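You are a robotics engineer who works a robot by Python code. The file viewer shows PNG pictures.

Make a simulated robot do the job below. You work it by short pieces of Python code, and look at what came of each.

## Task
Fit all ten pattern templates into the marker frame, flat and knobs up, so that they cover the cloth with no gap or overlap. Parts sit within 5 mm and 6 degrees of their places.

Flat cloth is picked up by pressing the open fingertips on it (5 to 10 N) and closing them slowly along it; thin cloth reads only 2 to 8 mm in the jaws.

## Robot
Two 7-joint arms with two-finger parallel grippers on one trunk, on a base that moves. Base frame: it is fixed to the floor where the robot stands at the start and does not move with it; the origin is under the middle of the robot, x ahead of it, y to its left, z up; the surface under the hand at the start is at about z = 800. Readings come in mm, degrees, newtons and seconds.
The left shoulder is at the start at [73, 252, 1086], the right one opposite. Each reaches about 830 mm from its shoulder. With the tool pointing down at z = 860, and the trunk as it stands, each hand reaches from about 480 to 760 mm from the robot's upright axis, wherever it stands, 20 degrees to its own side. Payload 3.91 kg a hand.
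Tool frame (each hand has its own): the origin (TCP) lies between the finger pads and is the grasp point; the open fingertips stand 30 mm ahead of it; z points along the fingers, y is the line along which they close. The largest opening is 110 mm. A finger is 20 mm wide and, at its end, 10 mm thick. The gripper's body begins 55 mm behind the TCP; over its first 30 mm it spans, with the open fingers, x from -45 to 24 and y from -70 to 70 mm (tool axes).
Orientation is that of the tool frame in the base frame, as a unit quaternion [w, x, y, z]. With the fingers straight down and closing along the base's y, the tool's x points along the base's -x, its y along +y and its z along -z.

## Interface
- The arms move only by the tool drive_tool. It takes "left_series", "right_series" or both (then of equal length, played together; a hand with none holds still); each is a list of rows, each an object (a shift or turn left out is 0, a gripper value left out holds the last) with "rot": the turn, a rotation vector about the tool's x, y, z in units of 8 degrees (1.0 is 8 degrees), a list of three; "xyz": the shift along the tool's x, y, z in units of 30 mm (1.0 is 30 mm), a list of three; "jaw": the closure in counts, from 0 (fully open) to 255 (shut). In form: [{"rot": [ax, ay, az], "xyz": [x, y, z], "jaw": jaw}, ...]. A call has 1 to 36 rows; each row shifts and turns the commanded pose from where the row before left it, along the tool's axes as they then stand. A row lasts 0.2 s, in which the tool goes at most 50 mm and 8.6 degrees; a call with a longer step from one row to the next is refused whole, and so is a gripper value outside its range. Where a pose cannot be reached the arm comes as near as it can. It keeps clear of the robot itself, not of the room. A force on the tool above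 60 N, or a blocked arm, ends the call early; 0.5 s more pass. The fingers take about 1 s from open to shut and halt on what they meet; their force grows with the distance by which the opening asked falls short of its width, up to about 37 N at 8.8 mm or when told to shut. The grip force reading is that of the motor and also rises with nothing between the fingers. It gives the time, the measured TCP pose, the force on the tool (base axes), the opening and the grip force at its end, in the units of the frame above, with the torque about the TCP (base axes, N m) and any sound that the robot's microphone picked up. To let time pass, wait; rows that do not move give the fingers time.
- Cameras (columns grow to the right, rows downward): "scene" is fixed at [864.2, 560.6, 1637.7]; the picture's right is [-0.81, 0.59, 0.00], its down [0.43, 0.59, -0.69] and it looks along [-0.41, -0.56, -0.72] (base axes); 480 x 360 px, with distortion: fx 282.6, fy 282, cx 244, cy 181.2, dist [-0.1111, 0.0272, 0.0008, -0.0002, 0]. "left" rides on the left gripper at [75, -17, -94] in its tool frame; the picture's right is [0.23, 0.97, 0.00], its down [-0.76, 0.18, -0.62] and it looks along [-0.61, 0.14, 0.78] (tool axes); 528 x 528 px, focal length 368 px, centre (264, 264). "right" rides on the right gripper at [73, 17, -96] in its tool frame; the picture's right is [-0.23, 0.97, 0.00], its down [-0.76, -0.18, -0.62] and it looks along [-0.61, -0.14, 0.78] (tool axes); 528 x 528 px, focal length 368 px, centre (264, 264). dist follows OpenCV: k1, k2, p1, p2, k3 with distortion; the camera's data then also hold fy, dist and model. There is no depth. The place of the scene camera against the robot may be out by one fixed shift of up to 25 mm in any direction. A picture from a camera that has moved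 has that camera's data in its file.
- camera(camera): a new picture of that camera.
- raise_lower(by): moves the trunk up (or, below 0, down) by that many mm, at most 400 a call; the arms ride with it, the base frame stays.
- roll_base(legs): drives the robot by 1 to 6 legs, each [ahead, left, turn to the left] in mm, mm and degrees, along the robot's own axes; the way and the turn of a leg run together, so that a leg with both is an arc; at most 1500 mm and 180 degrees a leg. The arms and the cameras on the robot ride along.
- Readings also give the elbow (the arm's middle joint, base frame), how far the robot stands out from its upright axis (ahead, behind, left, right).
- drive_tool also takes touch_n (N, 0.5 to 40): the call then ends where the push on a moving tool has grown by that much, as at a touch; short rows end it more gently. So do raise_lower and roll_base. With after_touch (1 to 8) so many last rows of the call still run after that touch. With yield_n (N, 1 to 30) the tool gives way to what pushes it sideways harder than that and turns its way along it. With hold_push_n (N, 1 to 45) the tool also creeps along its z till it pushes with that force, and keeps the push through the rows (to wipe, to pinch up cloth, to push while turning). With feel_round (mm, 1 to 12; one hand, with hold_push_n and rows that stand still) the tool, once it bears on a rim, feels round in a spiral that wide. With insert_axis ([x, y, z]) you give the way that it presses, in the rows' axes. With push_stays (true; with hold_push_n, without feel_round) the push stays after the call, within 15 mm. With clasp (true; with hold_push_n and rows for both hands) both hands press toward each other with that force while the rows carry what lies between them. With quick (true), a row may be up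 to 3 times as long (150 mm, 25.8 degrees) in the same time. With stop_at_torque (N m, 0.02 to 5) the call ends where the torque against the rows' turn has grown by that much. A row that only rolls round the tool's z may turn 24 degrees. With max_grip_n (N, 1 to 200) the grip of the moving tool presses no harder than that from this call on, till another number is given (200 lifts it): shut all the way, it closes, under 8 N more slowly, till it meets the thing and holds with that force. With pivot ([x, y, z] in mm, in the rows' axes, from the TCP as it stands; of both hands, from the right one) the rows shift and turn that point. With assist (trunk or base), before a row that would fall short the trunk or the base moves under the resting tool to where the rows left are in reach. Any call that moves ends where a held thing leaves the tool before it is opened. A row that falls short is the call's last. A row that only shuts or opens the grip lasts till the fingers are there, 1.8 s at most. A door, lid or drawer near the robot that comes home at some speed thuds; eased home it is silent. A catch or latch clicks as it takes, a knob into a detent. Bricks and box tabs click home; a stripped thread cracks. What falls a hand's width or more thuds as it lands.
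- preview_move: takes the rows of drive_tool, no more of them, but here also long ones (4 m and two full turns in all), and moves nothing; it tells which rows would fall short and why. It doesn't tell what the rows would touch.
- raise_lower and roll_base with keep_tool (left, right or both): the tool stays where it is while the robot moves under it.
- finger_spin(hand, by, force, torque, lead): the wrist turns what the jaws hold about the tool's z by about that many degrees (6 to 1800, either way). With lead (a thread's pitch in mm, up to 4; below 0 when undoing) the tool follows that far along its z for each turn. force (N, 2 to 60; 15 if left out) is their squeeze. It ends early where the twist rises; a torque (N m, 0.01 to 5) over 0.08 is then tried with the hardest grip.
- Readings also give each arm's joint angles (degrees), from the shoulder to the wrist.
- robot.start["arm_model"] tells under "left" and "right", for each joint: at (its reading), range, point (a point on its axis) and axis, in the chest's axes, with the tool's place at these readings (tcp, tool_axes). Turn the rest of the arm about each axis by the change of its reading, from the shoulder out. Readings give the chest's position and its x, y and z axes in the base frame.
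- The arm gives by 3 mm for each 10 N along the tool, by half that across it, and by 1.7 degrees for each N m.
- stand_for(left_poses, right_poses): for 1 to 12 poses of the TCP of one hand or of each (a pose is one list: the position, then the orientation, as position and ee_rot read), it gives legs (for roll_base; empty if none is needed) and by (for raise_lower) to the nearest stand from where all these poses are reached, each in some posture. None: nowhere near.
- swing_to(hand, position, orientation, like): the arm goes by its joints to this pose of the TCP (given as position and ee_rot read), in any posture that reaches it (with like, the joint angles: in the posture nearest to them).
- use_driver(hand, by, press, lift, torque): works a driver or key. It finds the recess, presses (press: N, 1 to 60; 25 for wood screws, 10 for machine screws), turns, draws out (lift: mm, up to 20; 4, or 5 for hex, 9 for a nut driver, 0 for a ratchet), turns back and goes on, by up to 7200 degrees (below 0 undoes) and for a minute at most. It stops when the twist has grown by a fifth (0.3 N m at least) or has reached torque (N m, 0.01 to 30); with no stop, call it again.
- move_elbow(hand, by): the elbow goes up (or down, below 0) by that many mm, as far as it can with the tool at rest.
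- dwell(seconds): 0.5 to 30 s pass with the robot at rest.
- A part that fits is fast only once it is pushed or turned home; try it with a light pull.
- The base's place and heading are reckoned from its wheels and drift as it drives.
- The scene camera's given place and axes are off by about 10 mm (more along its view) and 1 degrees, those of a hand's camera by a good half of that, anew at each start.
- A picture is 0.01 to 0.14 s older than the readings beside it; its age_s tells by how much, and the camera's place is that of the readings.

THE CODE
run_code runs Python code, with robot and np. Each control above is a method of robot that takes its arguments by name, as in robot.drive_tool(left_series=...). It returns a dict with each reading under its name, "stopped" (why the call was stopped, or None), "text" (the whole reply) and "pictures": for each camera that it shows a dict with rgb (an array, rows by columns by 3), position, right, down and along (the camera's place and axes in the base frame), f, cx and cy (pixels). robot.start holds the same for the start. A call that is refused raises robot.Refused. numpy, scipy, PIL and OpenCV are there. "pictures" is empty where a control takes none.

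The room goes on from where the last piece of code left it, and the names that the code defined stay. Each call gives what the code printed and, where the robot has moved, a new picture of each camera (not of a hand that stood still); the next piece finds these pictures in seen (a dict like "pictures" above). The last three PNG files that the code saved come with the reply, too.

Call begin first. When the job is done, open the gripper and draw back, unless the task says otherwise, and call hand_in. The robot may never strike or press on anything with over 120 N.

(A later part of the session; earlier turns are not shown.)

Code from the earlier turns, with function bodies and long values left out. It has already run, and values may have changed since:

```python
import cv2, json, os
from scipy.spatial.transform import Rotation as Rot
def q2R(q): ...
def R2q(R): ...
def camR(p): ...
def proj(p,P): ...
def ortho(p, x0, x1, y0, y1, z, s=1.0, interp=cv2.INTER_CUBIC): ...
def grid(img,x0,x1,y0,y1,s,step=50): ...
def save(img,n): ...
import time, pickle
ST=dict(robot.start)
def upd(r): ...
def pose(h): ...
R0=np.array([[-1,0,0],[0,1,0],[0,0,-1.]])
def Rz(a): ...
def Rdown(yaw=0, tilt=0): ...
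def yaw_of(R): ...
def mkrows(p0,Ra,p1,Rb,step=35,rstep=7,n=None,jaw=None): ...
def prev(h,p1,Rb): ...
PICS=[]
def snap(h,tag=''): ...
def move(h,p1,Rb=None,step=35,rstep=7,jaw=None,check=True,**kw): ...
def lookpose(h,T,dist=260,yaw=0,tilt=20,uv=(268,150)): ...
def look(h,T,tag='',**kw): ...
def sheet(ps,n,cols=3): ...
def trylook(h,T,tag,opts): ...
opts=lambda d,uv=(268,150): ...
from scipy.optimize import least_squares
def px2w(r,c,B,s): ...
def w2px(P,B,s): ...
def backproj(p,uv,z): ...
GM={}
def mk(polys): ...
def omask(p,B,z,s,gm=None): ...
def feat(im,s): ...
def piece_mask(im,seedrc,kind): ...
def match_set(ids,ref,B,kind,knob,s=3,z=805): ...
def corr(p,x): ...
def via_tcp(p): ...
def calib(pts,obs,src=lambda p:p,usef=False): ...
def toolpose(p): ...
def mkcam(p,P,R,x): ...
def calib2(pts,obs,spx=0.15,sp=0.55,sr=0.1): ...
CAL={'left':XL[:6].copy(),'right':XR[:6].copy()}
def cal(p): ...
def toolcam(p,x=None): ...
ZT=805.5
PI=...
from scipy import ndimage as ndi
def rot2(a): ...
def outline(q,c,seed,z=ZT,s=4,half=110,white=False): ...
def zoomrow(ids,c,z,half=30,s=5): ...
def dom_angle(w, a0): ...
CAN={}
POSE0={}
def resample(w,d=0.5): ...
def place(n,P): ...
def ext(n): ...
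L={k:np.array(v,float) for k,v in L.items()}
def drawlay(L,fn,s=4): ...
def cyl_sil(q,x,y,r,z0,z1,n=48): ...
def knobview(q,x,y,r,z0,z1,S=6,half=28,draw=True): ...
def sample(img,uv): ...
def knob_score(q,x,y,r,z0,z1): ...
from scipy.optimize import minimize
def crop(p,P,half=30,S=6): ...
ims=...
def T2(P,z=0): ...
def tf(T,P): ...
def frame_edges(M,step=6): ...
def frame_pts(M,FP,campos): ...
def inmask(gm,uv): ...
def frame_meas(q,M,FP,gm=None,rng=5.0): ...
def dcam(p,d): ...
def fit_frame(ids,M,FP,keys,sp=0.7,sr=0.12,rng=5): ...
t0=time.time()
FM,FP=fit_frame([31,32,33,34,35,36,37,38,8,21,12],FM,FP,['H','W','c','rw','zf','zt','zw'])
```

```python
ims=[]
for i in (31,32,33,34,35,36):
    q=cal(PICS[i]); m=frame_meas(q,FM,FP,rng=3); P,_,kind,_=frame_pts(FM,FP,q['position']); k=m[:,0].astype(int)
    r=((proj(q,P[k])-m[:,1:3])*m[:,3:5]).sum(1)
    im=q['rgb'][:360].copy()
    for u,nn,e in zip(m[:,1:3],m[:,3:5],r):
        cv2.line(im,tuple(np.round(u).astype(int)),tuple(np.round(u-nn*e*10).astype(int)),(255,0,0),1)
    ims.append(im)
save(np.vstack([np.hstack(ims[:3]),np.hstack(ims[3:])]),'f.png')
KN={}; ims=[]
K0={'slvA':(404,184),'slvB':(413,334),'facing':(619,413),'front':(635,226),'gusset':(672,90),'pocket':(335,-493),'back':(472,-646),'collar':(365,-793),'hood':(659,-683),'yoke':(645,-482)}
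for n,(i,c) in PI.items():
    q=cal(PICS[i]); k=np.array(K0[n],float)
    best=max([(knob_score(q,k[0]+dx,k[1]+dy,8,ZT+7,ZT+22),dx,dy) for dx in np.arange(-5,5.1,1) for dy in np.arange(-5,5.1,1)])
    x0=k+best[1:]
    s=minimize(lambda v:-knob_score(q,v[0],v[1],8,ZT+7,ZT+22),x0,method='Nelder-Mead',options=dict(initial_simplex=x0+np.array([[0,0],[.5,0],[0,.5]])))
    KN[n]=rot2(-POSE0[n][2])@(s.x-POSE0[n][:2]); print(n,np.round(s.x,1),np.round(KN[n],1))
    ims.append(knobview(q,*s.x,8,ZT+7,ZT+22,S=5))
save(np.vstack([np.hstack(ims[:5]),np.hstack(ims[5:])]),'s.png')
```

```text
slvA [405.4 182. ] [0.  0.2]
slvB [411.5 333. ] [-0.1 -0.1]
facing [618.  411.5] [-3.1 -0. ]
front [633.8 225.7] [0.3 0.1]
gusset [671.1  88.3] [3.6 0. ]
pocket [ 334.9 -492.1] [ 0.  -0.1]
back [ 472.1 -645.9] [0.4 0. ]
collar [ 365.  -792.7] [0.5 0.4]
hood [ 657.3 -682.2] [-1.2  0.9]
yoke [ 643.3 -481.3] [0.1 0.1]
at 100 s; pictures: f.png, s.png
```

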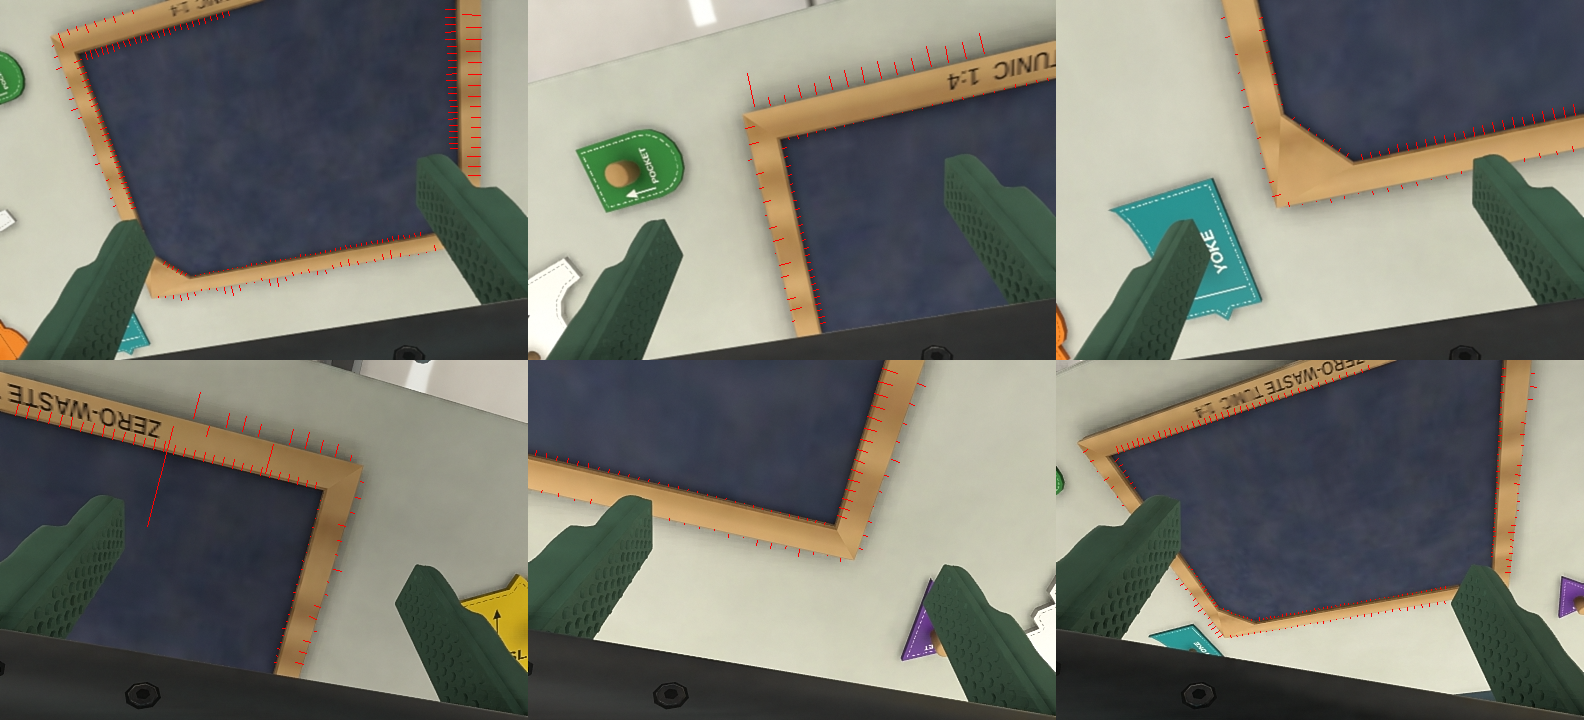

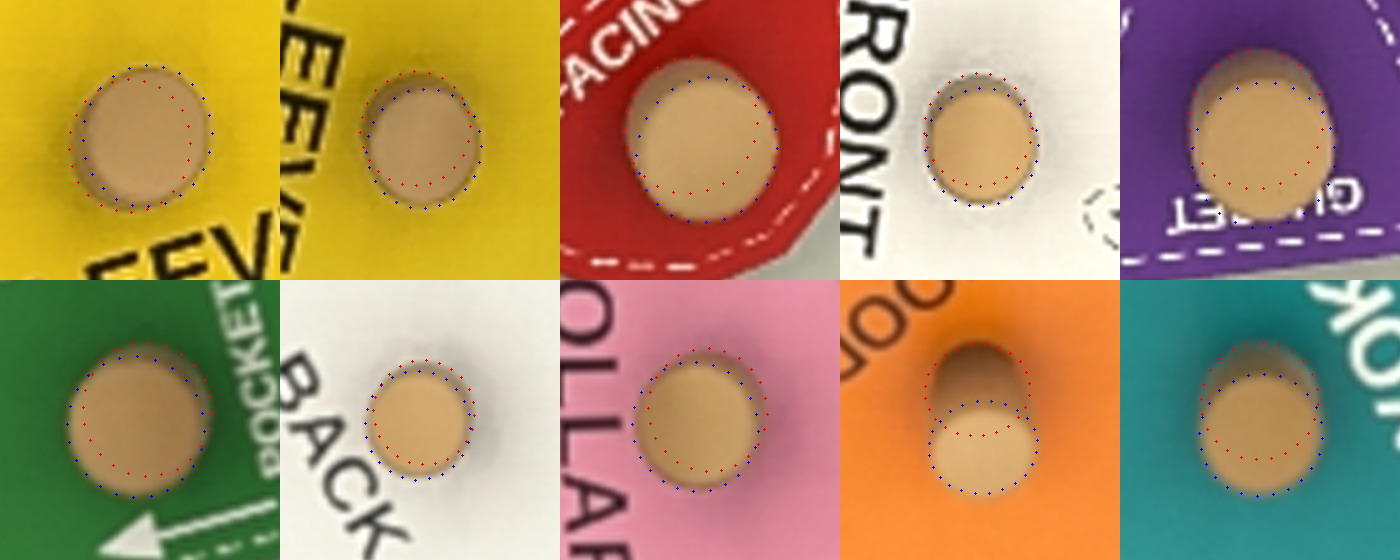

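```python
from functools import lru_cache
_fe=frame_edges
def fit_frame(ids,M,FP,keys,sp=0.7,sr=0.12,rng=4,spx=1.0,inner_only=False):
    ms={i:frame_meas(cal(PICS[i]),M,FP,rng=rng) for i in ids}
    kind=frame_edges(M)[:,4]
    if inner_only: ms={i:m[kind[m[:,0].astype(int)]==0] for i,m in ms.items()}
    ms={i:m for i,m in ms.items() if len(m)>8}
    ids=list(ms); nk=len(keys); TPs={i:toolpose(PICS[i]) for i in ids}
    def res(x):
        MM=dict(M); MM.update(zip(keys,x[3:3+nk])); d=x[3+nk:].reshape(-1,6); r=[]
        E=frame_edges(MM); P=E[:,:2]@rot2(x[2]).T+x[:2]; N=E[:,2:4]@rot2(x[2]).T
        for k,i in enumerate(ids):
            p=PICS[i]; q=mkcam(p,TPs[i][0]+d[k,:3],Rot.from_rotvec(np.radians(d[k,3:])).as_matrix()@TPs[i][1],CAL[p['hand']])
            m=ms[i]; j=m[:,0].astype(int); facing=((q['position'][:2]-P[j])*N[j]).sum(1)<0
            z=np.where(E[j,4]==0,np.where(facing,MM['zf'],MM['zw']),MM['zt'])
            r.append(((proj(q,np.c_[P[j],z])-m[:,1:3])*m[:,3:5]).sum(1)/spx)
        return np.concatenate(r+[(d[:,:3]/sp).ravel(),(d[:,3:]/sr).ravel()])
    x=np.r_[FP,[M[k] for k in keys],np.zeros(6*len(ids))]; npr=6*len(ids)
    for it in range(6):
        r=res(x); J=np.stack([(res(x+1e-3*e)-r)/1e-3 for e in np.eye(len(x))],1)
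        w=np.ones(len(r)); 
        if it>0: w[:-npr]=1/np.sqrt(1+(r[:-npr]*spx/0.5)**2)
        x=x-np.linalg.lstsq(J*w[:,None],r*w,rcond=None)[0]
    r=res(x); sd=np.sqrt(np.diag(np.linalg.pinv(J.T@J)))
    MM=dict(M); MM.update(zip(keys,x[3:3+nk])); d=x[3+nk:].reshape(-1,6)
    print('FP',np.round(x[:3],2).tolist(),{k:float(round(v,2)) for k,v in MM.items()},'sd',np.round(sd[:3+nk],2),'med px',round(np.median(abs(r[:-npr]))*spx,2))
    for k,i in enumerate(ids): print('  ',i,PICS[i]['hand'],len(ms[i]),np.round(d[k],2))
    return MM,x[:3]
FIDS=[31,32,33,34,35,36,37,38,8,21,12]
FM,FP=fit_frame(FIDS,FM,FP,['H','W','c','rw','zf','zt','zw'])
FM,FP=fit_frame(FIDS,FM,FP,['H','W','c','rw','zf','zt','zw'],rng=3)
_=fit_frame(FIDS,FM,FP,['H','W','c','zf','zw'],rng=3,inner_only=True)
```

```text
FP [467.55, -202.34, -0.41] {'H': 260.93, 'W': 360.86, 'c': 38.43, 'rw': 20.84, 'zf': 811.01, 'zt': 815.39, 'zw': 814.25} sd [0.31 0.27 0.04 0.52 0.59 0.33 0.11 0.76 0.78 1.14] med px 0.12
   31 right 205 [-0.13  0.29  0.58  0.05  0.01 -0.07]
   32 right 85 [ 0.09 -0.25 -0.07 -0.02 -0.01 -0.02]
   33 right 69 [ 0.15 -0.01 -0.1   0.   -0.01 -0.08]
   34 left 86 [ 0.41 -0.02 -0.03 -0.   -0.04  0.05]
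   35 left 73 [-0.15 -0.45  0.02 -0.05  0.01  0.09]
   36 left 222 [ 0.45 -0.15 -0.07 -0.02  0.05  0.1 ]
   37 left 108 [-0.26  0.02 -0.2  -0.    0.04  0.09]
   38 right 133 [ 0.01 -0.01 -0.05  0.    0.   -0.1 ]
   8 right 12 [-0.57  0.31  0.05  0.02  0.04  0.02]
   21 left 26 [-0.02  0.27 -0.13  0.04  0.02  0.02]
FP [467.54, -202.34, -0.41] {'H': 260.95, 'W': 360.86, 'c': 38.43, 'rw': 20.88, 'zf': 810.99, 'zt': 815.32, 'zw': 814.28} sd [0.31 0.27 0.04 0.53 0.59 0.33 0.11 0.76 0.78 1.15] med px 0.11
   31 right 206 [-0.13  0.3   0.58  0.05  0.01 -0.07]
   32 right 82 [ 0.08 -0.25 -0.09 -0.02 -0.01 -0.01]
   33 right 69 [ 0.16 -0.01 -0.08  0.   -0.01 -0.08]
   34 left 80 [ 0.4  -0.02 -0.02 -0.   -0.04  0.05]
   35 left 74 [-0.13 -0.46  0.03 -0.05  0.01  0.08]
   36 left 223 [ 0.44 -0.15 -0.07 -0.02  0.05  0.1 ]
   37 left 108 [-0.26  0.02 -0.21 -0.    0.04  0.09]
   38 right 134 [ 0.01 -0.03 -0.06  0.    0.01 -0.1 ]
   8 right 12 [-0.57  0.33  0.05  0.02  0.04  0.02]
   21 left 27 [-0.01  0.27 -0.13  0.04  0.02  0.03]
FP [467.5, -202.36, -0.4] {'H': 260.57, 'W': 360.72, 'c': 38.33, 'rw': 20.88, 'zf': 811.35, 'zt': 815.32, 'zw': 813.69} sd [0.31 0.28 0.05 0.58 0.62 0.34 0.81 1.26] med px 0.06
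   31 right 127 [-0.12  0.31  0.43  0.05  0.01 -0.05]
   32 right 51 [ 0.1  -0.19  0.03 -0.01 -0.01 -0.04]
   33 right 40 [ 0.13  0.11 -0.01  0.01 -0.01 -0.04]
   34 left 53 [ 0.5  -0.08 -0.01 -0.01 -0.04  0.06]
   35 left 46 [-0.19 -0.55 -0.17 -0.06  0.01  0.07]
   36 left 147 [ 0.31 -0.11 -0.01 -0.04  0.01  0.08]
   37 left 63 [-0.23 -0.02 -0.16 -0.01  0.03  0.07]
   38 right 86 [ 0.   -0.05  0.05  0.   -0.01 -0.1 ]
   8 right 12 [-0.49  0.23  0.02  0.01  0.03  0.02]
   21 left 27 [ 0.    0.35 -0.17  0.06  0.01  0.03]
at 100 s; pictures: none, as the robot has not moved
```

```python
def normals(c,sg=2):
    cs=ndi.gaussian_filter1d(c,sg,axis=0,mode='wrap'); t=np.roll(cs,-1,0)-np.roll(cs,1,0); t/=np.linalg.norm(t,axis=1)[:,None]
    return np.c_[t[:,1],-t[:,0]]   # outward for ccw
def refine_outline(n):
    q=cal(PICS[PI[n][0]]); c=CAN[n]; N=normals(c); T=T2(POSE0[n],ZT)
    ts=np.arange(-1.8,2.01,0.1); S=c[:,None]+ts[None,:,None]*N[:,None]
    big=cv2.resize(q['rgb'],None,fx=4,fy=4,interpolation=cv2.INTER_CUBIC)
    col=sample(big,(proj(q,tf(T,np.dstack([S,np.zeros(S.shape[:2])])))+.5)*4-.5)
    col=ndi.gaussian_filter1d(col,1.5,axis=0,mode='wrap')
    g=np.linalg.norm(ndi.gaussian_filter1d(col,1.5,axis=1,order=1),axis=2); g[:,:10]=0; g[:,-8:]=0
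    off=ndi.median_filter(ts[g.argmax(1)],9,mode='wrap')
    return resample(c+ndi.gaussian_filter1d(off,2,mode='wrap')[:,None]*N),off
CAN1={}
for n in CAN:
    CAN1[n],off=refine_outline(n); print(n,np.round(np.percentile(off,[10,50,90]),2),np.round(np.ptp(CAN1[n],axis=0),1))
CAN0=dict(CAN); CAN=CAN1
SDF={}
def make_sdf(c,s=8,half=130):
    B=(-half,half,-half,half); m=np.zeros((2*half*s,)*2,np.uint8)
    cv2.fillPoly(m,[np.round(w2px(c,B,s)*16).astype(np.int32)],255,cv2.LINE_AA,4); m=(m>190).astype(np.uint8)
    return ((cv2.distanceTransform(1-m,cv2.DIST_L2,0)-0.5)*(1-m)-(cv2.distanceTransform(m,cv2.DIST_L2,0)-0.5)*m)/s
for n in CAN: SDF[n]=make_sdf(CAN[n]); 
def sdf(n,P,pts):
    l=(pts-P[:2])@rot2(P[2]); u=w2px(l,(-130,130,-130,130),8)
    return ndi.map_coordinates(SDF[n],[u[:,1],u[:,0]],order=1,cval=50)
print([round(sdf(n,np.zeros(3),CAN[n]).mean(),2) for n in CAN])
def wall_d(pts):
    H,W,c=FM['H']/2,FM['W']/2,FM['c']
    return np.min([H-pts[:,0],H+pts[:,0],W-pts[:,1],W+pts[:,1],((H+W-c)-(pts[:,0]-pts[:,1]))/np.sqrt(2)],0)
e=ext('pocket'); L['pocket']=np.array([130-e[1],54.3,0]); e=ext('facing'); L['facing']=np.array([130-e[1],128.5,0]); L['gusset'][1]=-20
names=list(L)
def gaps(L,n,P=None,others=None):
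    P=L[n] if P is None else P; pts=place(n,P); D={'wall':wall_d(pts)}
    for m in (L if others is None else others):
        if m!=n: D[m]=sdf(m,L[m],pts)
    return D
def lay_res(x):
    LL={n:x[3*k:3*k+3] for k,n in enumerate(names)}; r=[]
    for n in names:
        D=gaps(LL,n); g=np.min(list(D.values()),0)[::4]
        r.append(g-x[-1])
    return np.concatenate(r)
s=least_squares(lay_res,np.r_[np.concatenate([L[n] for n in names]),1.0],diff_step=None,loss='soft_l1',f_scale=0.3,x_scale=1.0,jac=lambda x:np.stack([(lay_res(x+0.05*e)-lay_res(x-0.05*e))/0.1 for e in np.eye(len(x))],1),max_nfev=25)
L={n:s.x[3*k:3*k+3].copy() for k,n in enumerate(names)}; print('gap',s.x[-1])
for n in names:
    D=gaps(L,n); print(n,np.round(L[n],2),{m:(float(round(d.min(),1)),float(round(np.median(d[d<3]),1))) for m,d in D.items() if (d<3).sum()>20})
drawlay(L,'lay.png',4)
```

```text
slvA [0.4 0.5 0.6] [102.6 143. ]
slvB [0.3 0.4 0.7] [102.7 150.1]
facing [0.3 0.3 0.7] [43.6 62.6]
front [0.3 0.3 0.4] [165.1 128.7]
gusset [0.  0.1 0.2] [71.1 63.2]
pocket [0.2 0.3 0.4] [71.1 47.3]
back [0.3 0.4 0.4] [164.1 133.6]
collar [-0.8 -0.6  0. ] [ 65.1 113.6]
hood [0.1 0.5 1.2] [129.5 124.5]
yoke [0.2 0.4 0.5] [ 84.9 112.9]
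[np.float32(-0.06), np.float32(-0.06), np.float32(-0.06), np.float32(-0.05), np.float32(-0.05), np.float32(-0.05), np.float32(-0.05), np.float32(-0.05), np.float32(-0.05), np.float32(-0.06)]
gap 0.7299062195444839
back [3.4590e+01 1.2014e+02 4.0000e-02] {'wall': (0.7, 0.8), 'slvB': (0.6000000238418579, 0.699999988079071), 'slvA': (0.800000011920929, 0.8999999761581421), 'front': (0.699999988079071, 0.800000011920929), 'pocket': (0.6000000238418579, 0.800000011920929), 'facing': (0.4000000059604645, 0.699999988079071)}
hood [  66.05 -120.22   -0.28] {'wall': (0.2, 0.8), 'front': (0.0, 0.800000011920929), 'collar': (-0.20000000298023224, 1.0)}
slvB [-8.4880e+01  1.1448e+02 -2.0000e-02] {'wall': (0.5, 0.6), 'back': (0.6000000238418579, 0.699999988079071), 'slvA': (0.5, 0.6000000238418579)}
yoke [-9.2410e+01 -1.2718e+02  4.0000e-02] {'wall': (0.5, 0.7), 'slvA': (0.5, 0.6000000238418579), 'collar': (0.10000000149011612, 0.800000011920929)}
slvA [-7.926e+01 -1.200e+01 -4.000e-02] {'wall': (0.7, 0.8), 'back': (0.800000011920929, 0.8999999761581421), 'slvB': (0.5, 0.6000000238418579), 'yoke': (0.4000000059604645, 0.699999988079071), 'front': (0.4000000059604645, 0.699999988079071), 'collar': (0.699999988079071, 1.2000000476837158)}
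front [ 32.51 -10.08  -0.04] {'wall': (0.4, 0.5), 'back': (0.699999988079071, 0.800000011920929), 'hood': (0.10000000149011612, 0.8999999761581421), 'slvA': (0.4000000059604645, 0.699999988079071), 'collar': (0.6000000238418579, 0.699999988079071), 'pocket': (0.6000000238418579, 0.800000011920929), 'gusset': (0.5, 0.699999988079071)}
collar [-2.4380e+01 -1.2706e+02 -1.0000e-01] {'wall': (0.4, 0.7), 'hood': (-0.10000000149011612, 1.0), 'yoke': (0.10000000149011612, 0.800000011920929), 'slvA': (0.699999988079071, 1.2999999523162842), 'front': (0.6000000238418579, 0.699999988079071)}
pocket [ 9.643e+01  5.426e+01 -4.000e-02] {'wall': (0.7, 0.8), 'back': (0.6000000238418579, 0.800000011920929), 'front': (0.6000000238418579, 0.800000011920929)}
gusset [ 1.055e+02 -1.988e+01  8.000e-02] {'wall': (0.6, 0.7), 'front': (0.5, 0.699999988079071)}
facing [ 1.1143e+02  1.2809e+02 -2.0000e-02] {'wall': (0.4, 0.5), 'back': (0.4000000059604645, 0.699999988079071)}
at 100 s; pictures: lay.png
```

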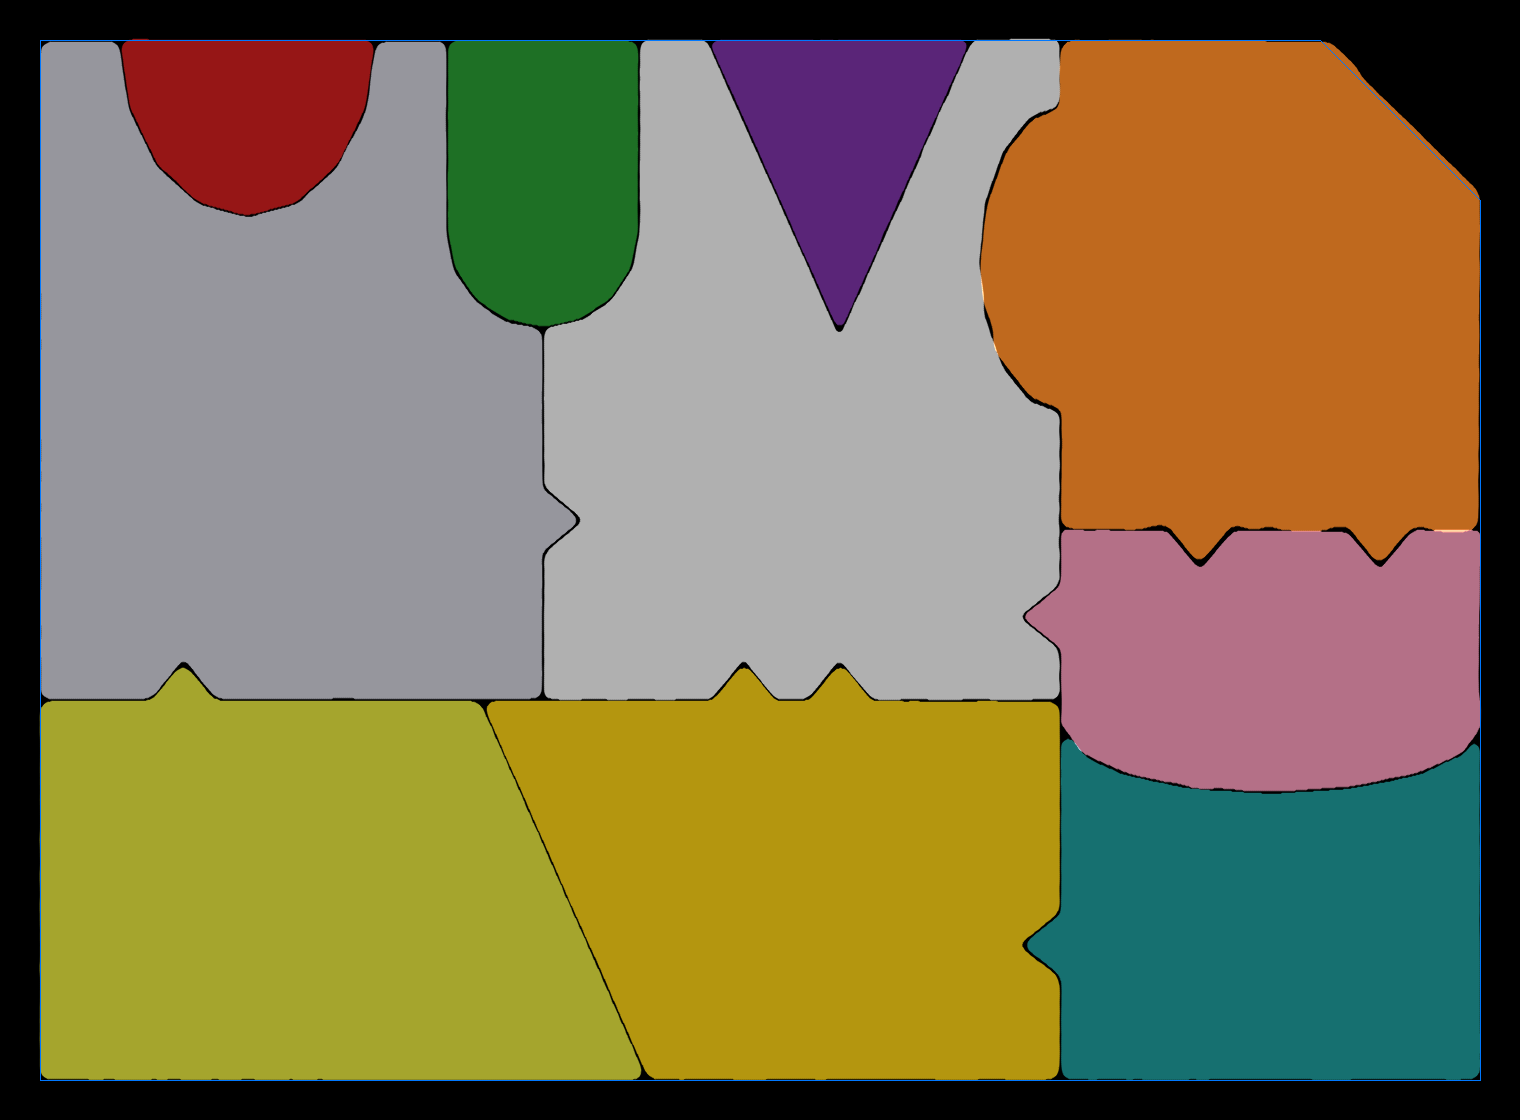

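```python
TS=2.5; TPL={}
def knob_out(q,gm,T,n,r=9.5):
    k=tf(T,np.r_[KN[n],0]); a=np.linspace(0,2*np.pi,24,endpoint=False)
    P=np.vstack([np.c_[KN[n][0]+r*np.cos(a),KN[n][1]+r*np.sin(a),np.full(24,z)] for z in (0,23.5)])
    uv=proj(q,tf(T,P))
    if np.abs(uv).max()<3000: cv2.fillConvexPoly(gm,cv2.convexHull(np.round(uv).astype(np.int32)),0)
    return gm
def tgrid(n,pad=0):
    e=ext(n); B=(np.floor(e[0])-3-pad,np.floor(e[0])-3+pad+2*np.ceil((e[1]-e[0]+7)/2),np.floor(e[2])-3-pad,np.floor(e[2])-3+pad+2*np.ceil((e[3]-e[2]+7)/2))
    r,c=np.meshgrid(np.arange(int(round((B[1]-B[0])*TS))),np.arange(int(round((B[3]-B[2])*TS))),indexing='ij')
    return px2w(r,c,B,TS)
def warp_piece(q,T,X,gm):
    uv=proj(q,tf(T,np.dstack([X,np.zeros(X.shape[:2])]))).astype(np.float32)
    return cv2.remap(q['rgb'],uv[...,0],uv[...,1],cv2.INTER_CUBIC), cv2.remap(gm,uv[...,0],uv[...,1],cv2.INTER_NEAREST)>0
def mfeat(im,m,s1=0.55,s2=2.0):
    g=cv2.cvtColor(im,cv2.COLOR_RGB2GRAY).astype(np.float32); m=m.astype(np.float32)
    b=lambda s: cv2.GaussianBlur(g*m,(0,0),s*TS)/(cv2.GaussianBlur(m,(0,0),s*TS)+1e-3)
    return (b(s1)-b(s2))*m
def make_tpl(n,q,T,gm=None):
    X=tgrid(n); gm=knob_out(q,(GM[q['hand']] if gm is None else gm).copy(),T,n)
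    im,vm=warp_piece(q,T,X,gm); d=sdf(n,np.zeros(3),X.reshape(-1,2)).reshape(X.shape[:2])
    TPL[n]=dict(X=X,im=im,m=vm&(d<-1.1),d=d,col=np.median(im[vm&(d<-5)],0))
for n in CAN: make_tpl(n,cal(PICS[PI[n][0]]),T2(POSE0[n],ZT))
def piece_meas(q,n,T,gm,s1=0.55,cell=14,dbg=False):
    t=TPL[n]; X=t['X']; im,vm=warp_piece(q,T,X,gm); m=vm&t['m']
    if m.sum()<300: return np.zeros((0,8))
    f=mfeat(im,m,s1,s1*3.5); g=mfeat(t['im'],m,s1,s1*3.5); me=cv2.erode(m.astype(np.uint8),np.ones((3,3),np.uint8))>0
    C=int(cell*TS); out=[]; gr,gc=np.gradient(g); fr,fc=np.gradient(f)
    for r0 in range(0,X.shape[0],C):
        for c0 in range(0,X.shape[1],C):
            sl=np.s_[r0:r0+C,c0:c0+C]; k=me[sl]
            if k.sum()<120: continue
            a=f[sl][k]; b=g[sl][k]
            if b.std()<1.5 or a.std()<0.8: continue
            cc=np.corrcoef(a,b)[0,1]
            if cc<0.35: continue
            gain=b.std()/a.std()
            G=-0.5*TS*np.c_[gr[sl][k]+gain*fr[sl][k],gc[sl][k]+gain*fc[sl][k]]
            Hm=G.T@G; ev,V=np.linalg.eigh(Hm)
            d=np.linalg.solve(Hm+np.eye(2)*ev[1]*0.02,G.T@(b-gain*a))
            wgt=(G**2).sum(1); Xc=(X[sl][k]*wgt[:,None]).sum(0)/wgt.sum()
            w=np.minimum(np.sqrt(ev/20000),1)*cc**2/0.15
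            if ev[0]<0.05*ev[1]: w[0]=0
            P=Xc+d; uv=proj(q,tf(T,np.array([np.r_[P,0],np.r_[P+[1,0],0],np.r_[P+[0,1],0]])))
            Ji=np.linalg.inv((uv[1:]-uv[0]).T); A=(V.T@Ji)*w[:,None]
            out.append(np.r_[Xc,uv[0],A.ravel()])
    return np.array(out).reshape(-1,8)
def pres(q,T,m):
    e=proj(q,tf(T,np.c_[m[:,:2],np.zeros(len(m))]))-m[:,2:4]
    return np.r_[(e*m[:,4:6]).sum(1),(e*m[:,6:8]).sum(1)]
def coarse(q,n,T,gm,rng=6,angs=(0,)):
    t=TPL[n]; best=None; X=tgrid(n,2*int(np.ceil(rng/2)))
    g=mfeat(t['im'],t['m'],0.8,2.5); g/=g[t['m']].std(); sh=np.clip(-t['d'],-1.5,1.5)*(np.abs(t['d'])<4); sh=(sh-sh[np.abs(t['d'])<4].mean())*(np.abs(t['d'])<4)
    for a in angs:
        Ta=T@T2([0,0,a]); im,vm=warp_piece(q,Ta,X,gm)
        ch=lambda c: c/(np.sum(c,-1,keepdims=True)+30)
        like=np.exp(-(np.linalg.norm(ch(im.astype(np.float32))-ch(t['col']),axis=2)/0.05)**2)
        if n in('front','back'): like=np.clip((im[...,2].astype(np.float32)-205)/20,0,1)
        like=cv2.morphologyEx(like.astype(np.float32),cv2.MORPH_CLOSE,np.ones((4,4),np.uint8))
        f=mfeat(im,vm&(like>0.3),0.8,2.5); f=np.clip(f/(f[vm].std()+1e-6),-3,3) if vm.any() else f
        cc=cv2.matchTemplate(f.astype(np.float32),g.astype(np.float32),cv2.TM_CCORR)+1.0*cv2.matchTemplate(((like*2-1)*vm).astype(np.float32),sh.astype(np.float32),cv2.TM_CCORR)
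        _,mx,_,loc=cv2.minMaxLoc(cc); d=X[loc[1],loc[0]]-t['X'][0,0]
        if best is None or mx>best[0]: best=(mx,Ta@T2([d[0],d[1],0]))
    return best[1]
def dT(x):
    T=np.eye(4); T[:3,:3]=Rot.from_rotvec(np.radians(x[3:6])).as_matrix(); T[:3,3]=x[:3]; return T
def gn(res,x,nrob,it=4,c=2.0):
    for i in range(it):
        r=res(x); J=np.stack([(res(x+1e-3*e)-r)/1e-3 for e in np.eye(len(x))],1)
        w=np.ones(len(r))
        if i>0: w[:nrob]=1/np.sqrt(1+(r[:nrob]/c)**2)
        x=x-np.linalg.lstsq(J*w[:,None],r*w,rcond=None)[0]
    Jw=J*w[:,None]; return x,np.sqrt(np.diag(np.linalg.pinv(Jw.T@Jw))),res(x)
def track(q,n,T,gm=None,sig=(0.01,0.001),rng=6,angs=(-2,0,2),v=True):
    gm=(GM[q['hand']] if gm is None else gm)
    if rng: T=coarse(q,n,T,knob_out(q,gm.copy(),T,n),rng,angs)
    gm=knob_out(q,gm.copy(),T,n); x=np.zeros(6); pr=np.array([30,30,sig[0],sig[1],sig[1],10])
    for s1 in (1.0,0.7,0.55,0.55):
        m=piece_meas(q,n,T@dT(x),gm,s1)
        if len(m)<2: print('track: too little of',n); return None
        x,sd,r=gn(lambda x:np.r_[pres(q,T@dT(x),m),x/pr],x,2*len(m),3)
    T=T@dT(x)
    if v: print(f'  track {n}: cells {len(m)} med {np.median(abs(r[:2*len(m)]))*0.15:.2f}mm pos',np.round(T[:3,3],2),'rot',np.round(Rot.from_matrix(T[:3,:3]).as_euler('xyz',degrees=True),2),'sd',np.round(sd,2))
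    return T
def P2(T): return np.array([T[0,3],T[1,3],np.degrees(np.arctan2(T[1,0],T[0,0]))])
t0=time.time()
for i,n in [(14,'slvA'),(18,'slvA'),(16,'slvA'),(3,'slvB'),(19,'slvB'),(22,'back'),(28,'back'),(32,'pocket'),(1,'collar'),(33,'yoke'),(6,'facing'),(35,'gusset')]:
    print(i,np.round(POSE0[n],1),end=''); track(cal(PICS[i]),n,T2(POSE0[n],ZT),sig=(2,0.3))
print(time.time()-t0)
```

```text
14 [ 405.3  182.1 -152. ]  track slvA: cells 49 med 0.01mm pos [404.58 182.47 805.82] rot [ 3.0000e-02  6.0000e-02 -1.5182e+02] sd [0.04 0.03 0.11 0.11 0.11 0.04]
18 [ 405.3  182.1 -152. ]  track slvA: cells 49 med 0.01mm pos [404.08 181.92 806.09] rot [-2.0000e-02 -1.3000e-01 -1.5186e+02] sd [0.05 0.03 0.12 0.09 0.11 0.04]
16 [ 405.3  182.1 -152. ]  track slvA: cells 49 med 0.02mm pos [405.19 182.05 805.39] rot [ 2.0000e-02  1.6000e-01 -1.5188e+02] sd [0.03 0.06 0.17 0.11 0.12 0.03]
3 [411.3 333.   88.3]  track slvB: cells 43 med 0.02mm pos [410.65 332.96 804.51] rot [ 4.000e-02 -8.000e-02  8.844e+01] sd [0.03 0.03 0.14 0.17 0.19 0.03]
19 [411.3 333.   88.3]  track slvB: cells 27 med 0.04mm pos [411.72 334.24 804.86] rot [ 1.300e-01 -2.000e-02  8.843e+01] sd [0.09 0.04 0.25 0.17 0.14 0.05]
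22 [ 472.3 -646.2  106.9]  track back: cells 59 med 0.02mm pos [ 472.57 -645.63  805.73] rot [-1.2000e-01  9.0000e-02  1.0691e+02] sd [0.03 0.04 0.1  0.07 0.07 0.03]
28 [ 472.3 -646.2  106.9]  track back: cells 60 med 0.03mm pos [ 472.52 -646.82  806.84] rot [6.0000e-02 6.0000e-02 1.0693e+02] sd [0.03 0.05 0.12 0.08 0.07 0.03]
32 [ 335.1 -492.1  -86.5]  track pocket: cells 20 med 0.03mm pos [ 334.24 -491.31  804.53] rot [-6.000e-02  2.000e-02 -8.649e+01] sd [0.25 0.04 0.49 0.22 0.22 0.09]
1 [ 365.3 -793.3   79.5]  track collar: cells 30 med 0.04mm pos [ 364.65 -792.71  806.41] rot [-4.00e-02 -1.80e-01  7.95e+01] sd [0.26 0.08 0.36 0.15 0.14 0.1 ]
33 [ 643.2 -481.3  -85.6]  track yoke: cells 34 med 0.03mm pos [ 643.39 -480.07  805.77] rot [-1.000e-02  1.700e-01 -8.573e+01] sd [0.11 0.06 0.2  0.13 0.14 0.06]
6 [ 616.1  409.  -128.1]  track facing: cells 12 med 0.03mm pos [616.15 409.98 804.98] rot [ 6.0000e-02  1.3000e-01 -1.2809e+02] sd [0.45 0.29 0.77 0.26 0.26 0.19]
35 [667.9  86.6  29.1]  track gusset: cells 6 med 0.02mm pos [669.14  87.75 804.71] rot [ 0.04  0.05 29.56] sd [1.04 0.25 1.25 0.29 0.27 0.31]
3.54862642288208
at 100 s; pictures: none, as the robot has not moved
```

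```python
np.set_printoptions(suppress=True,linewidth=200)
def wrap(a): return (a+180)%360-180
def F2B(P): return np.r_[rot2(FP[2])@P[:2]+FP[:2],P[2]+FP[2]]
def B2F(P): return np.r_[rot2(-FP[2])@(P[:2]-FP[:2]),wrap(P[2]-FP[2])]
def knobxy(n,P): return P[:2]+rot2(P[2])@KN[n]
def chain(h,wps,y0=None):
    # waypoints (x,y,z,yaw) with unwrapped yaw, tool straight down
    p,R=pose(h); rows=[]; y=yaw_of(R) if y0 is None else y0
    for w in wps:
        k=max(1,int(np.ceil(abs(w[3]-y)/40)),int(np.ceil(np.linalg.norm(np.array(w[:3])-p)/150)))
        for j in range(k):
            p1=p+(np.array(w[:3])-p)/(k-j); y1=y+(w[3]-y)/(k-j); R1=Rdown(y1)
            rows+=mkrows(p,R,p1,R1,n=1); p,R,y=p1,R1,y1
    return rows
def okchain(h,wps):
    try: t=robot.preview_move(**{h+'_series':chain(h,wps)})['text']
    except robot.Refused as e: return 'refused '+str(e)[:60]
    return 'ok' if 'every row is in reach' in t else t[t.find('(row'):][:70]
HAND={'slvA':'left','slvB':'left','facing':'left','front':'left','gusset':'left','pocket':'right','back':'right','collar':'right','hood':'right','yoke':'right'}
for n in ['slvB','slvA','front','gusset','facing','yoke','collar','back','pocket']:
    h=HAND[n]; a=knobxy(n,POSE0[n]); t=F2B(L[n]); b=knobxy(n,t); turn=wrap(t[2]-POSE0[n][2])
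    print(n,np.round(a),np.round(b),round(turn))
    for yp in ((-90,-45,0,45,90,135,180) if h=='left' else (90,45,0,-45,-90,-135,-180)):
        y0=yp-turn
        if abs(y0)>215: continue
        print('   place yaw',yp,'pick',round(y0),okchain(h,[(*a,920,y0),(*a,840,y0),(*a,900,y0),(*b,900,yp),(*b,848,yp)]))
```

```text
slvB [411. 333.] [383. -87.] -89
   place yaw -90 pick -1 ok
   place yaw -45 pick 44 ok
   place yaw 0 pick 89 ok
   place yaw 45 pick 134 ok
   place yaw 90 pick 179 ok
slvA [405. 182.] [ 388. -214.] 152
   place yaw -45 pick -197 (row 2: joint 6, 7 at its end (1 is at the shoulder); short by 2.0 mm 
   place yaw 0 pick -152 (row 3: joint 6, 7 at its end (1 is at the shoulder); short by 28.0 mm
   place yaw 45 pick -107 (row 3: joint 7 at its end (1 is at the shoulder); short by 33.0 mm an
   place yaw 90 pick -62 (row 8: the arm would meet the robot's body; short by 43.0 mm and 16.0
   place yaw 135 pick -17 (row 7: the arm would meet the robot's body; short by 47.0 mm and 18.0
   place yaw 180 pick 28 (row 7: the arm would meet the robot's body; short by 49.0 mm and 19.0
front [634. 226.] [ 500. -213.] -94
   place yaw -90 pick 4 (row 7: joint 7 at its end (1 is at the shoulder); short by 22.0 mm an
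   place yaw -45 pick 49 (row 8: the arm would meet the robot's body; short by 76.0 mm and 16.0
   place yaw 0 pick 94 (row 9: the arm would meet the robot's body; short by 76.0 mm and 16.0
   place yaw 45 pick 139 (row 10: the arm would meet the robot's body; short by 80.0 mm and 17.
   place yaw 90 pick 184 (row 11: the arm would meet the robot's body; short by 81.0 mm and 17.
gusset [671.  88.] [ 577. -223.] -29
   place yaw -90 pick -61 (row 2: joint 7 at its end (1 is at the shoulder); short by 68.0 mm an
   place yaw -45 pick -16 (row 6: the arm would meet the robot's body; short by 63.0 mm and 5.0 
   place yaw 0 pick 29 (row 6: the arm would meet the robot's body; short by 63.0 mm and 5.0 
   place yaw 45 pick 74 (row 6: the arm would meet the robot's body; short by 66.0 mm and 6.0 
   place yaw 90 pick 119 (row 7: the arm would meet the robot's body; short by 66.0 mm and 6.0 
   place yaw 135 pick 164 (row 9: the arm would meet the robot's body; short by 66.0 mm and 6.0 
   place yaw 180 pick 209 (row 10: the arm would meet the robot's body; short by 67.0 mm and 6.0
facing [618. 411.] [577. -75.] 128
   place yaw -45 pick -173 (row 2: joint 7 at its end (1 is at the shoulder); short by 29.0 mm an
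   place yaw 0 pick -128 (row 2: joint 7 at its end (1 is at the shoulder); short by 38.0 mm an
   place yaw 45 pick -83 (row 2: joint 7 at its end (1 is at the shoulder); short by 53.0 mm an
   place yaw 90 pick -38 (row 3: joint 7 at its end (1 is at the shoulder); short by 87.0 mm an
   place yaw 135 pick 7 ok
   place yaw 180 pick 52 ok
yoke [ 643. -481.] [ 374. -329.] 85
   place yaw 90 pick 5 ok
   place yaw 45 pick -40 ok
   place yaw 0 pick -85 ok
   place yaw -45 pick -130 ok
   place yaw -90 pick -175 ok
collar [ 365. -793.] [ 443. -329.] -80
   place yaw 90 pick 170 (row 5: joint 7 at its end (1 is at the shoulder); short by 46.0 mm an
   place yaw 45 pick 125 ok
   place yaw 0 pick 80 ok
   place yaw -45 pick 35 ok
   place yaw -90 pick -10 ok
   place yaw -135 pick -55 ok
   place yaw -180 pick -100 (row 9: joint 2, 7 at its end (1 is at the shoulder); short by 97.0 mm
back [ 472. -646.] [503. -82.] -107
   place yaw 90 pick 197 (row 5: joint 7 at its end (1 is at the shoulder); short by 28.0 mm an
   place yaw 45 pick 152 (row 10: joint 2 at its end (1 is at the shoulder); short by 49.0 mm a
   place yaw 0 pick 107 (row 9: joint 2 at its end (1 is at the shoulder); short by 50.0 mm an
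   place yaw -45 pick 62 (row 8: joint 2 at its end (1 is at the shoulder); short by 50.0 mm an
   place yaw -90 pick 17 (row 8: joint 2 at its end (1 is at the shoulder); short by 48.0 mm an
   place yaw -135 pick -28 (row 8: joint 2, 7 at its end (1 is at the shoulder); short by 111.0 m
   place yaw -180 pick -73 (row 7: joint 2, 7 at its end (1 is at the shoulder); short by 84.0 mm
pocket [ 335. -492.] [ 564. -149.] 86
   place yaw 90 pick 4 ok
   place yaw 45 pick -41 ok
   place yaw 0 pick -86 ok
   place yaw -45 pick -131 (row 9: joint 2 at its end (1 is at the shoulder); short by 19.0 mm an
   place yaw -90 pick -176 (row 10: joint 2 at its end (1 is at the shoulder); short by 19.0 mm a
at 100 s; pictures: scene
```

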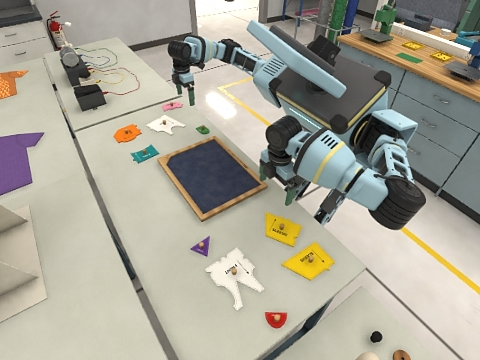

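```python
def go(h,x,y,z,yaw,jaw=None,y0=None,step=35,rstep=7,check=True,**kw):
    # tool straight down; turns by the unwrapped yaw
    p,R=pose(h); y_=YAW[h] if y0 is None else y0; y_=y_+wrap(yaw_of(R)-y_)
    p1=np.array([x,y,z],float); n=max(1,int(np.ceil(max(np.linalg.norm(p1-p)/step,abs(yaw-y_)/rstep,np.degrees(np.arccos(np.clip(-R[2,2],-1,1)))/4))))
    Rt=Rz(-y_)@R@R0.T; tv=Rot.from_matrix(Rt).as_rotvec(); rows=[]; pp,Rp=p,R
    for i in range(1,n+1):
        a=i/n; pi=p+(p1-p)*a; Ri=Rz(y_+(yaw-y_)*a)@Rot.from_rotvec(tv*(1-a)).as_matrix()@R0
        rows+=mkrows(pp,Rp,pi,Ri,n=1,jaw=jaw); pp,Rp=pi,Ri
    assert len(rows)<=36
    if check:
        t=robot.preview_move(**{h+'_series':rows})['text']
        if 'every row is in reach' not in t: raise RuntimeError('PREVIEW: '+t)
    r=upd(robot.drive_tool(**{h+'_series':rows},**kw)); YAW[h]=yaw
    if r['stopped']: print('STOPPED',r['stopped']); raise RuntimeError('stopped')
    return r
YAW={'left':0,'right':0}
a=knobxy('slvB',POSE0['slvB'])
go('left',*a,960,89,jaw=140)
go('left',*a,880,89)
upd(robot.dwell(seconds=0.5))
p=snap('left','pre slvB'); print(p['id'],toolpose(p)[0],ST['left_finger_gap'])
```

```text
39 [411.18789041 331.20611828 880.30608847] 50.3
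at 105 s; pictures: scene, left
```

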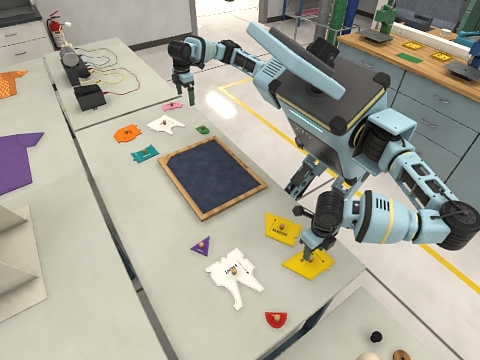

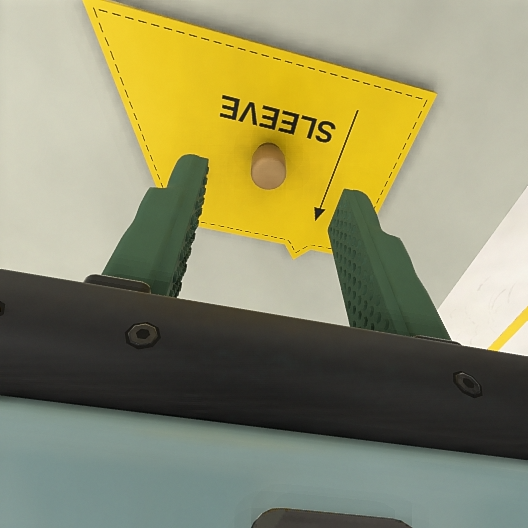

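```python
BODY={'left':[(0,266),(82,274),(155,280),(155,292),(410,332),(465,336),(528,350),(528,528),(0,528)],'right':[(0,350),(50,355),(100,340),(200,325),(330,308),(440,290),(528,285),(528,528),(0,528)]}
def gmask(p,gap=None):
    gap=p['gap'] if gap is None else gap; q=toolcam(p); m=np.full((528,528),255,np.uint8)
    cv2.fillPoly(m,[np.array(BODY[p['hand']],np.int32)],0)
    for sy in(-1,1):
        for (xa,ya,yb,za,zb) in((11,-0.5,12,-40,31),(12,0,18.5,-40,13),(13,0,21,-40,-5)):
            P=np.array([[x,sy*(gap/2+y),z] for x in(-xa,xa) for y in(ya,yb) for z in(za,zb)])
            cv2.fillConvexPoly(m,cv2.convexHull(np.round(proj(q,P)).astype(np.int32)),0)
    return cv2.erode(m,np.ones((5,5),np.uint8),borderValue=0)
for p in PICS: p.setdefault('gap',110)
PICS[39]['gap']=50.3
_snap=snap
def snap(h,tag=''):
    p=_snap(h,tag)
    if h!='scene': p['gap']=ST[h+'_finger_gap']
    return p
def Tmat(P,R): T=np.eye(4); T[:3,:3]=R; T[:3,3]=P; return T
def rel(h,d=(0,0,0),dyaw=0,n=1,dr=None,jaw=None,**kw):
    # small move given in base axes
    p,R=pose(h); R1=(Rz(dyaw) if dr is None else Rot.from_rotvec(np.radians(dr)).as_matrix())@R
    r=upd(robot.drive_tool(**{h+'_series':mkrows(p,R,p+np.array(d,float),R1,n=n,jaw=jaw)},**kw)); YAW[h]+=dyaw
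    if r['stopped']: print('  stop:',r['stopped'])
    return r
def tool_from_piece(p,n,Tw,**kw):
    q=cal(p); T=track(q,n,Tw,gmask(p),sig=(3,0.5),v=False,**kw)
    return Tw@np.linalg.inv(T)@Tmat(q['TP'],q['TR'])
def tstr(T): 
    return np.round(np.r_[T[:3,3],Rot.from_matrix(T[:3,:3]@R0.T).as_euler('zyx',degrees=True)],2)
p=PICS[39]; im=p['rgb'].copy(); im[gmask(p)==0]//=2; save(im,'m.png')
Tw=T2(POSE0['slvB'],ZT); last=tstr(tool_from_piece(p,'slvB',Tw)); print(last,tstr(Tmat(*toolpose(p))))
for d,dy in [((0,0,0),0),((0,0,0),0),((0.5,0,0),0),((0.5,0,0),0),((-0.5,0,0),0),((0,0.5,0),0),((0,0.5,0),0),((0,-0.5,0),0),((0,0,0),0.3),((0,0,0),-0.3),((0,0,-10),0),((0,0,10),0),((0,0,30),0),((0,0,-30),0)]:
    rel('left',d,dy,n=2); robot.dwell(seconds=0.5); p=snap('left','test')
    cur=tstr(tool_from_piece(p,'slvB',Tw)); print(d,dy,'moved',np.round(cur-last,2),' vis-read',np.round(cur-tstr(Tmat(*toolpose(p))),2)); last=cur
```

```text
[411.08 331.91 880.    89.13  -0.08  -0.12] [411.19 331.21 880.31  89.22   0.02  -0.01]
(0, 0, 0) 0 moved [0.1  0.07 0.11 0.01 0.01 0.  ]  vis-read [ 0.    0.74 -0.35 -0.17 -0.08 -0.11]
(0, 0, 0) 0 moved [-0.03 -0.03 -0.03 -0.01 -0.01  0.  ]  vis-read [-0.09  0.74 -0.28 -0.09 -0.1  -0.11]
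(0.5, 0, 0) 0 moved [0.01 0.01 0.   0.01 0.01 0.  ]  vis-read [-0.08  0.75 -0.28 -0.08 -0.09 -0.11]
(0.5, 0, 0) 0 moved [ 1.4   0.17 -0.01 -0.02 -0.01  0.01]  vis-read [ 0.47  0.61  0.19 -0.18 -0.08 -0.07]
(-0.5, 0, 0) 0 moved [-0.04  0.02  0.01  0.   -0.02  0.01]  vis-read [ 0.42  0.62  0.25 -0.11 -0.1  -0.06]
(0, 0.5, 0) 0 moved [-0.79 -0.16 -0.02  0.01  0.02 -0.02]  vis-read [ 0.63  1.09 -0.66 -0.2  -0.11 -0.13]
(0, 0.5, 0) 0 moved [ 0.02 -0.04  0.03 -0.01  0.    0.  ]  vis-read [ 0.54  1.13 -0.58 -0.12 -0.11 -0.13]
(0, -0.5, 0) 0 moved [-0.01  0.02 -0.01  0.    0.    0.  ]  vis-read [ 0.53  1.1  -0.59 -0.12 -0.11 -0.13]
(0, 0, 0) 0.3 moved [ 0.    0.    0.    0.   -0.01  0.  ]  vis-read [ 0.53  1.05 -0.59 -0.13 -0.12 -0.13]
(0, 0, 0) -0.3 moved [-0.01 -0.01  0.    0.    0.    0.  ]  vis-read [ 0.52  1.1  -0.59 -0.12 -0.12 -0.12]
(0, 0, -10) 0 moved [ 0.34 -0.05 -9.33  0.    0.02  0.01]  vis-read [ 0.03  1.12  0.3  -0.14 -0.12 -0.09]
(0, 0, 10) 0 moved [ 0.   -0.01  9.16  0.03  0.03  0.  ]  vis-read [ 0.32  0.28 -0.47 -0.06 -0.17 -0.11]
(0, 0, 30) 0 moved [ 0.13  0.04 30.3  -0.01 -0.03  0.  ]  vis-read [ 0.3   0.5   0.23 -0.06 -0.09 -0.13]
(0, 0, -30) 0 moved [ -0.82   0.34 -30.11  -0.02   0.01   0.01]  vis-read [ 0.29  0.81  1.03 -0.05 -0.18 -0.16]
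at 120 s; pictures: scene, m.png
```

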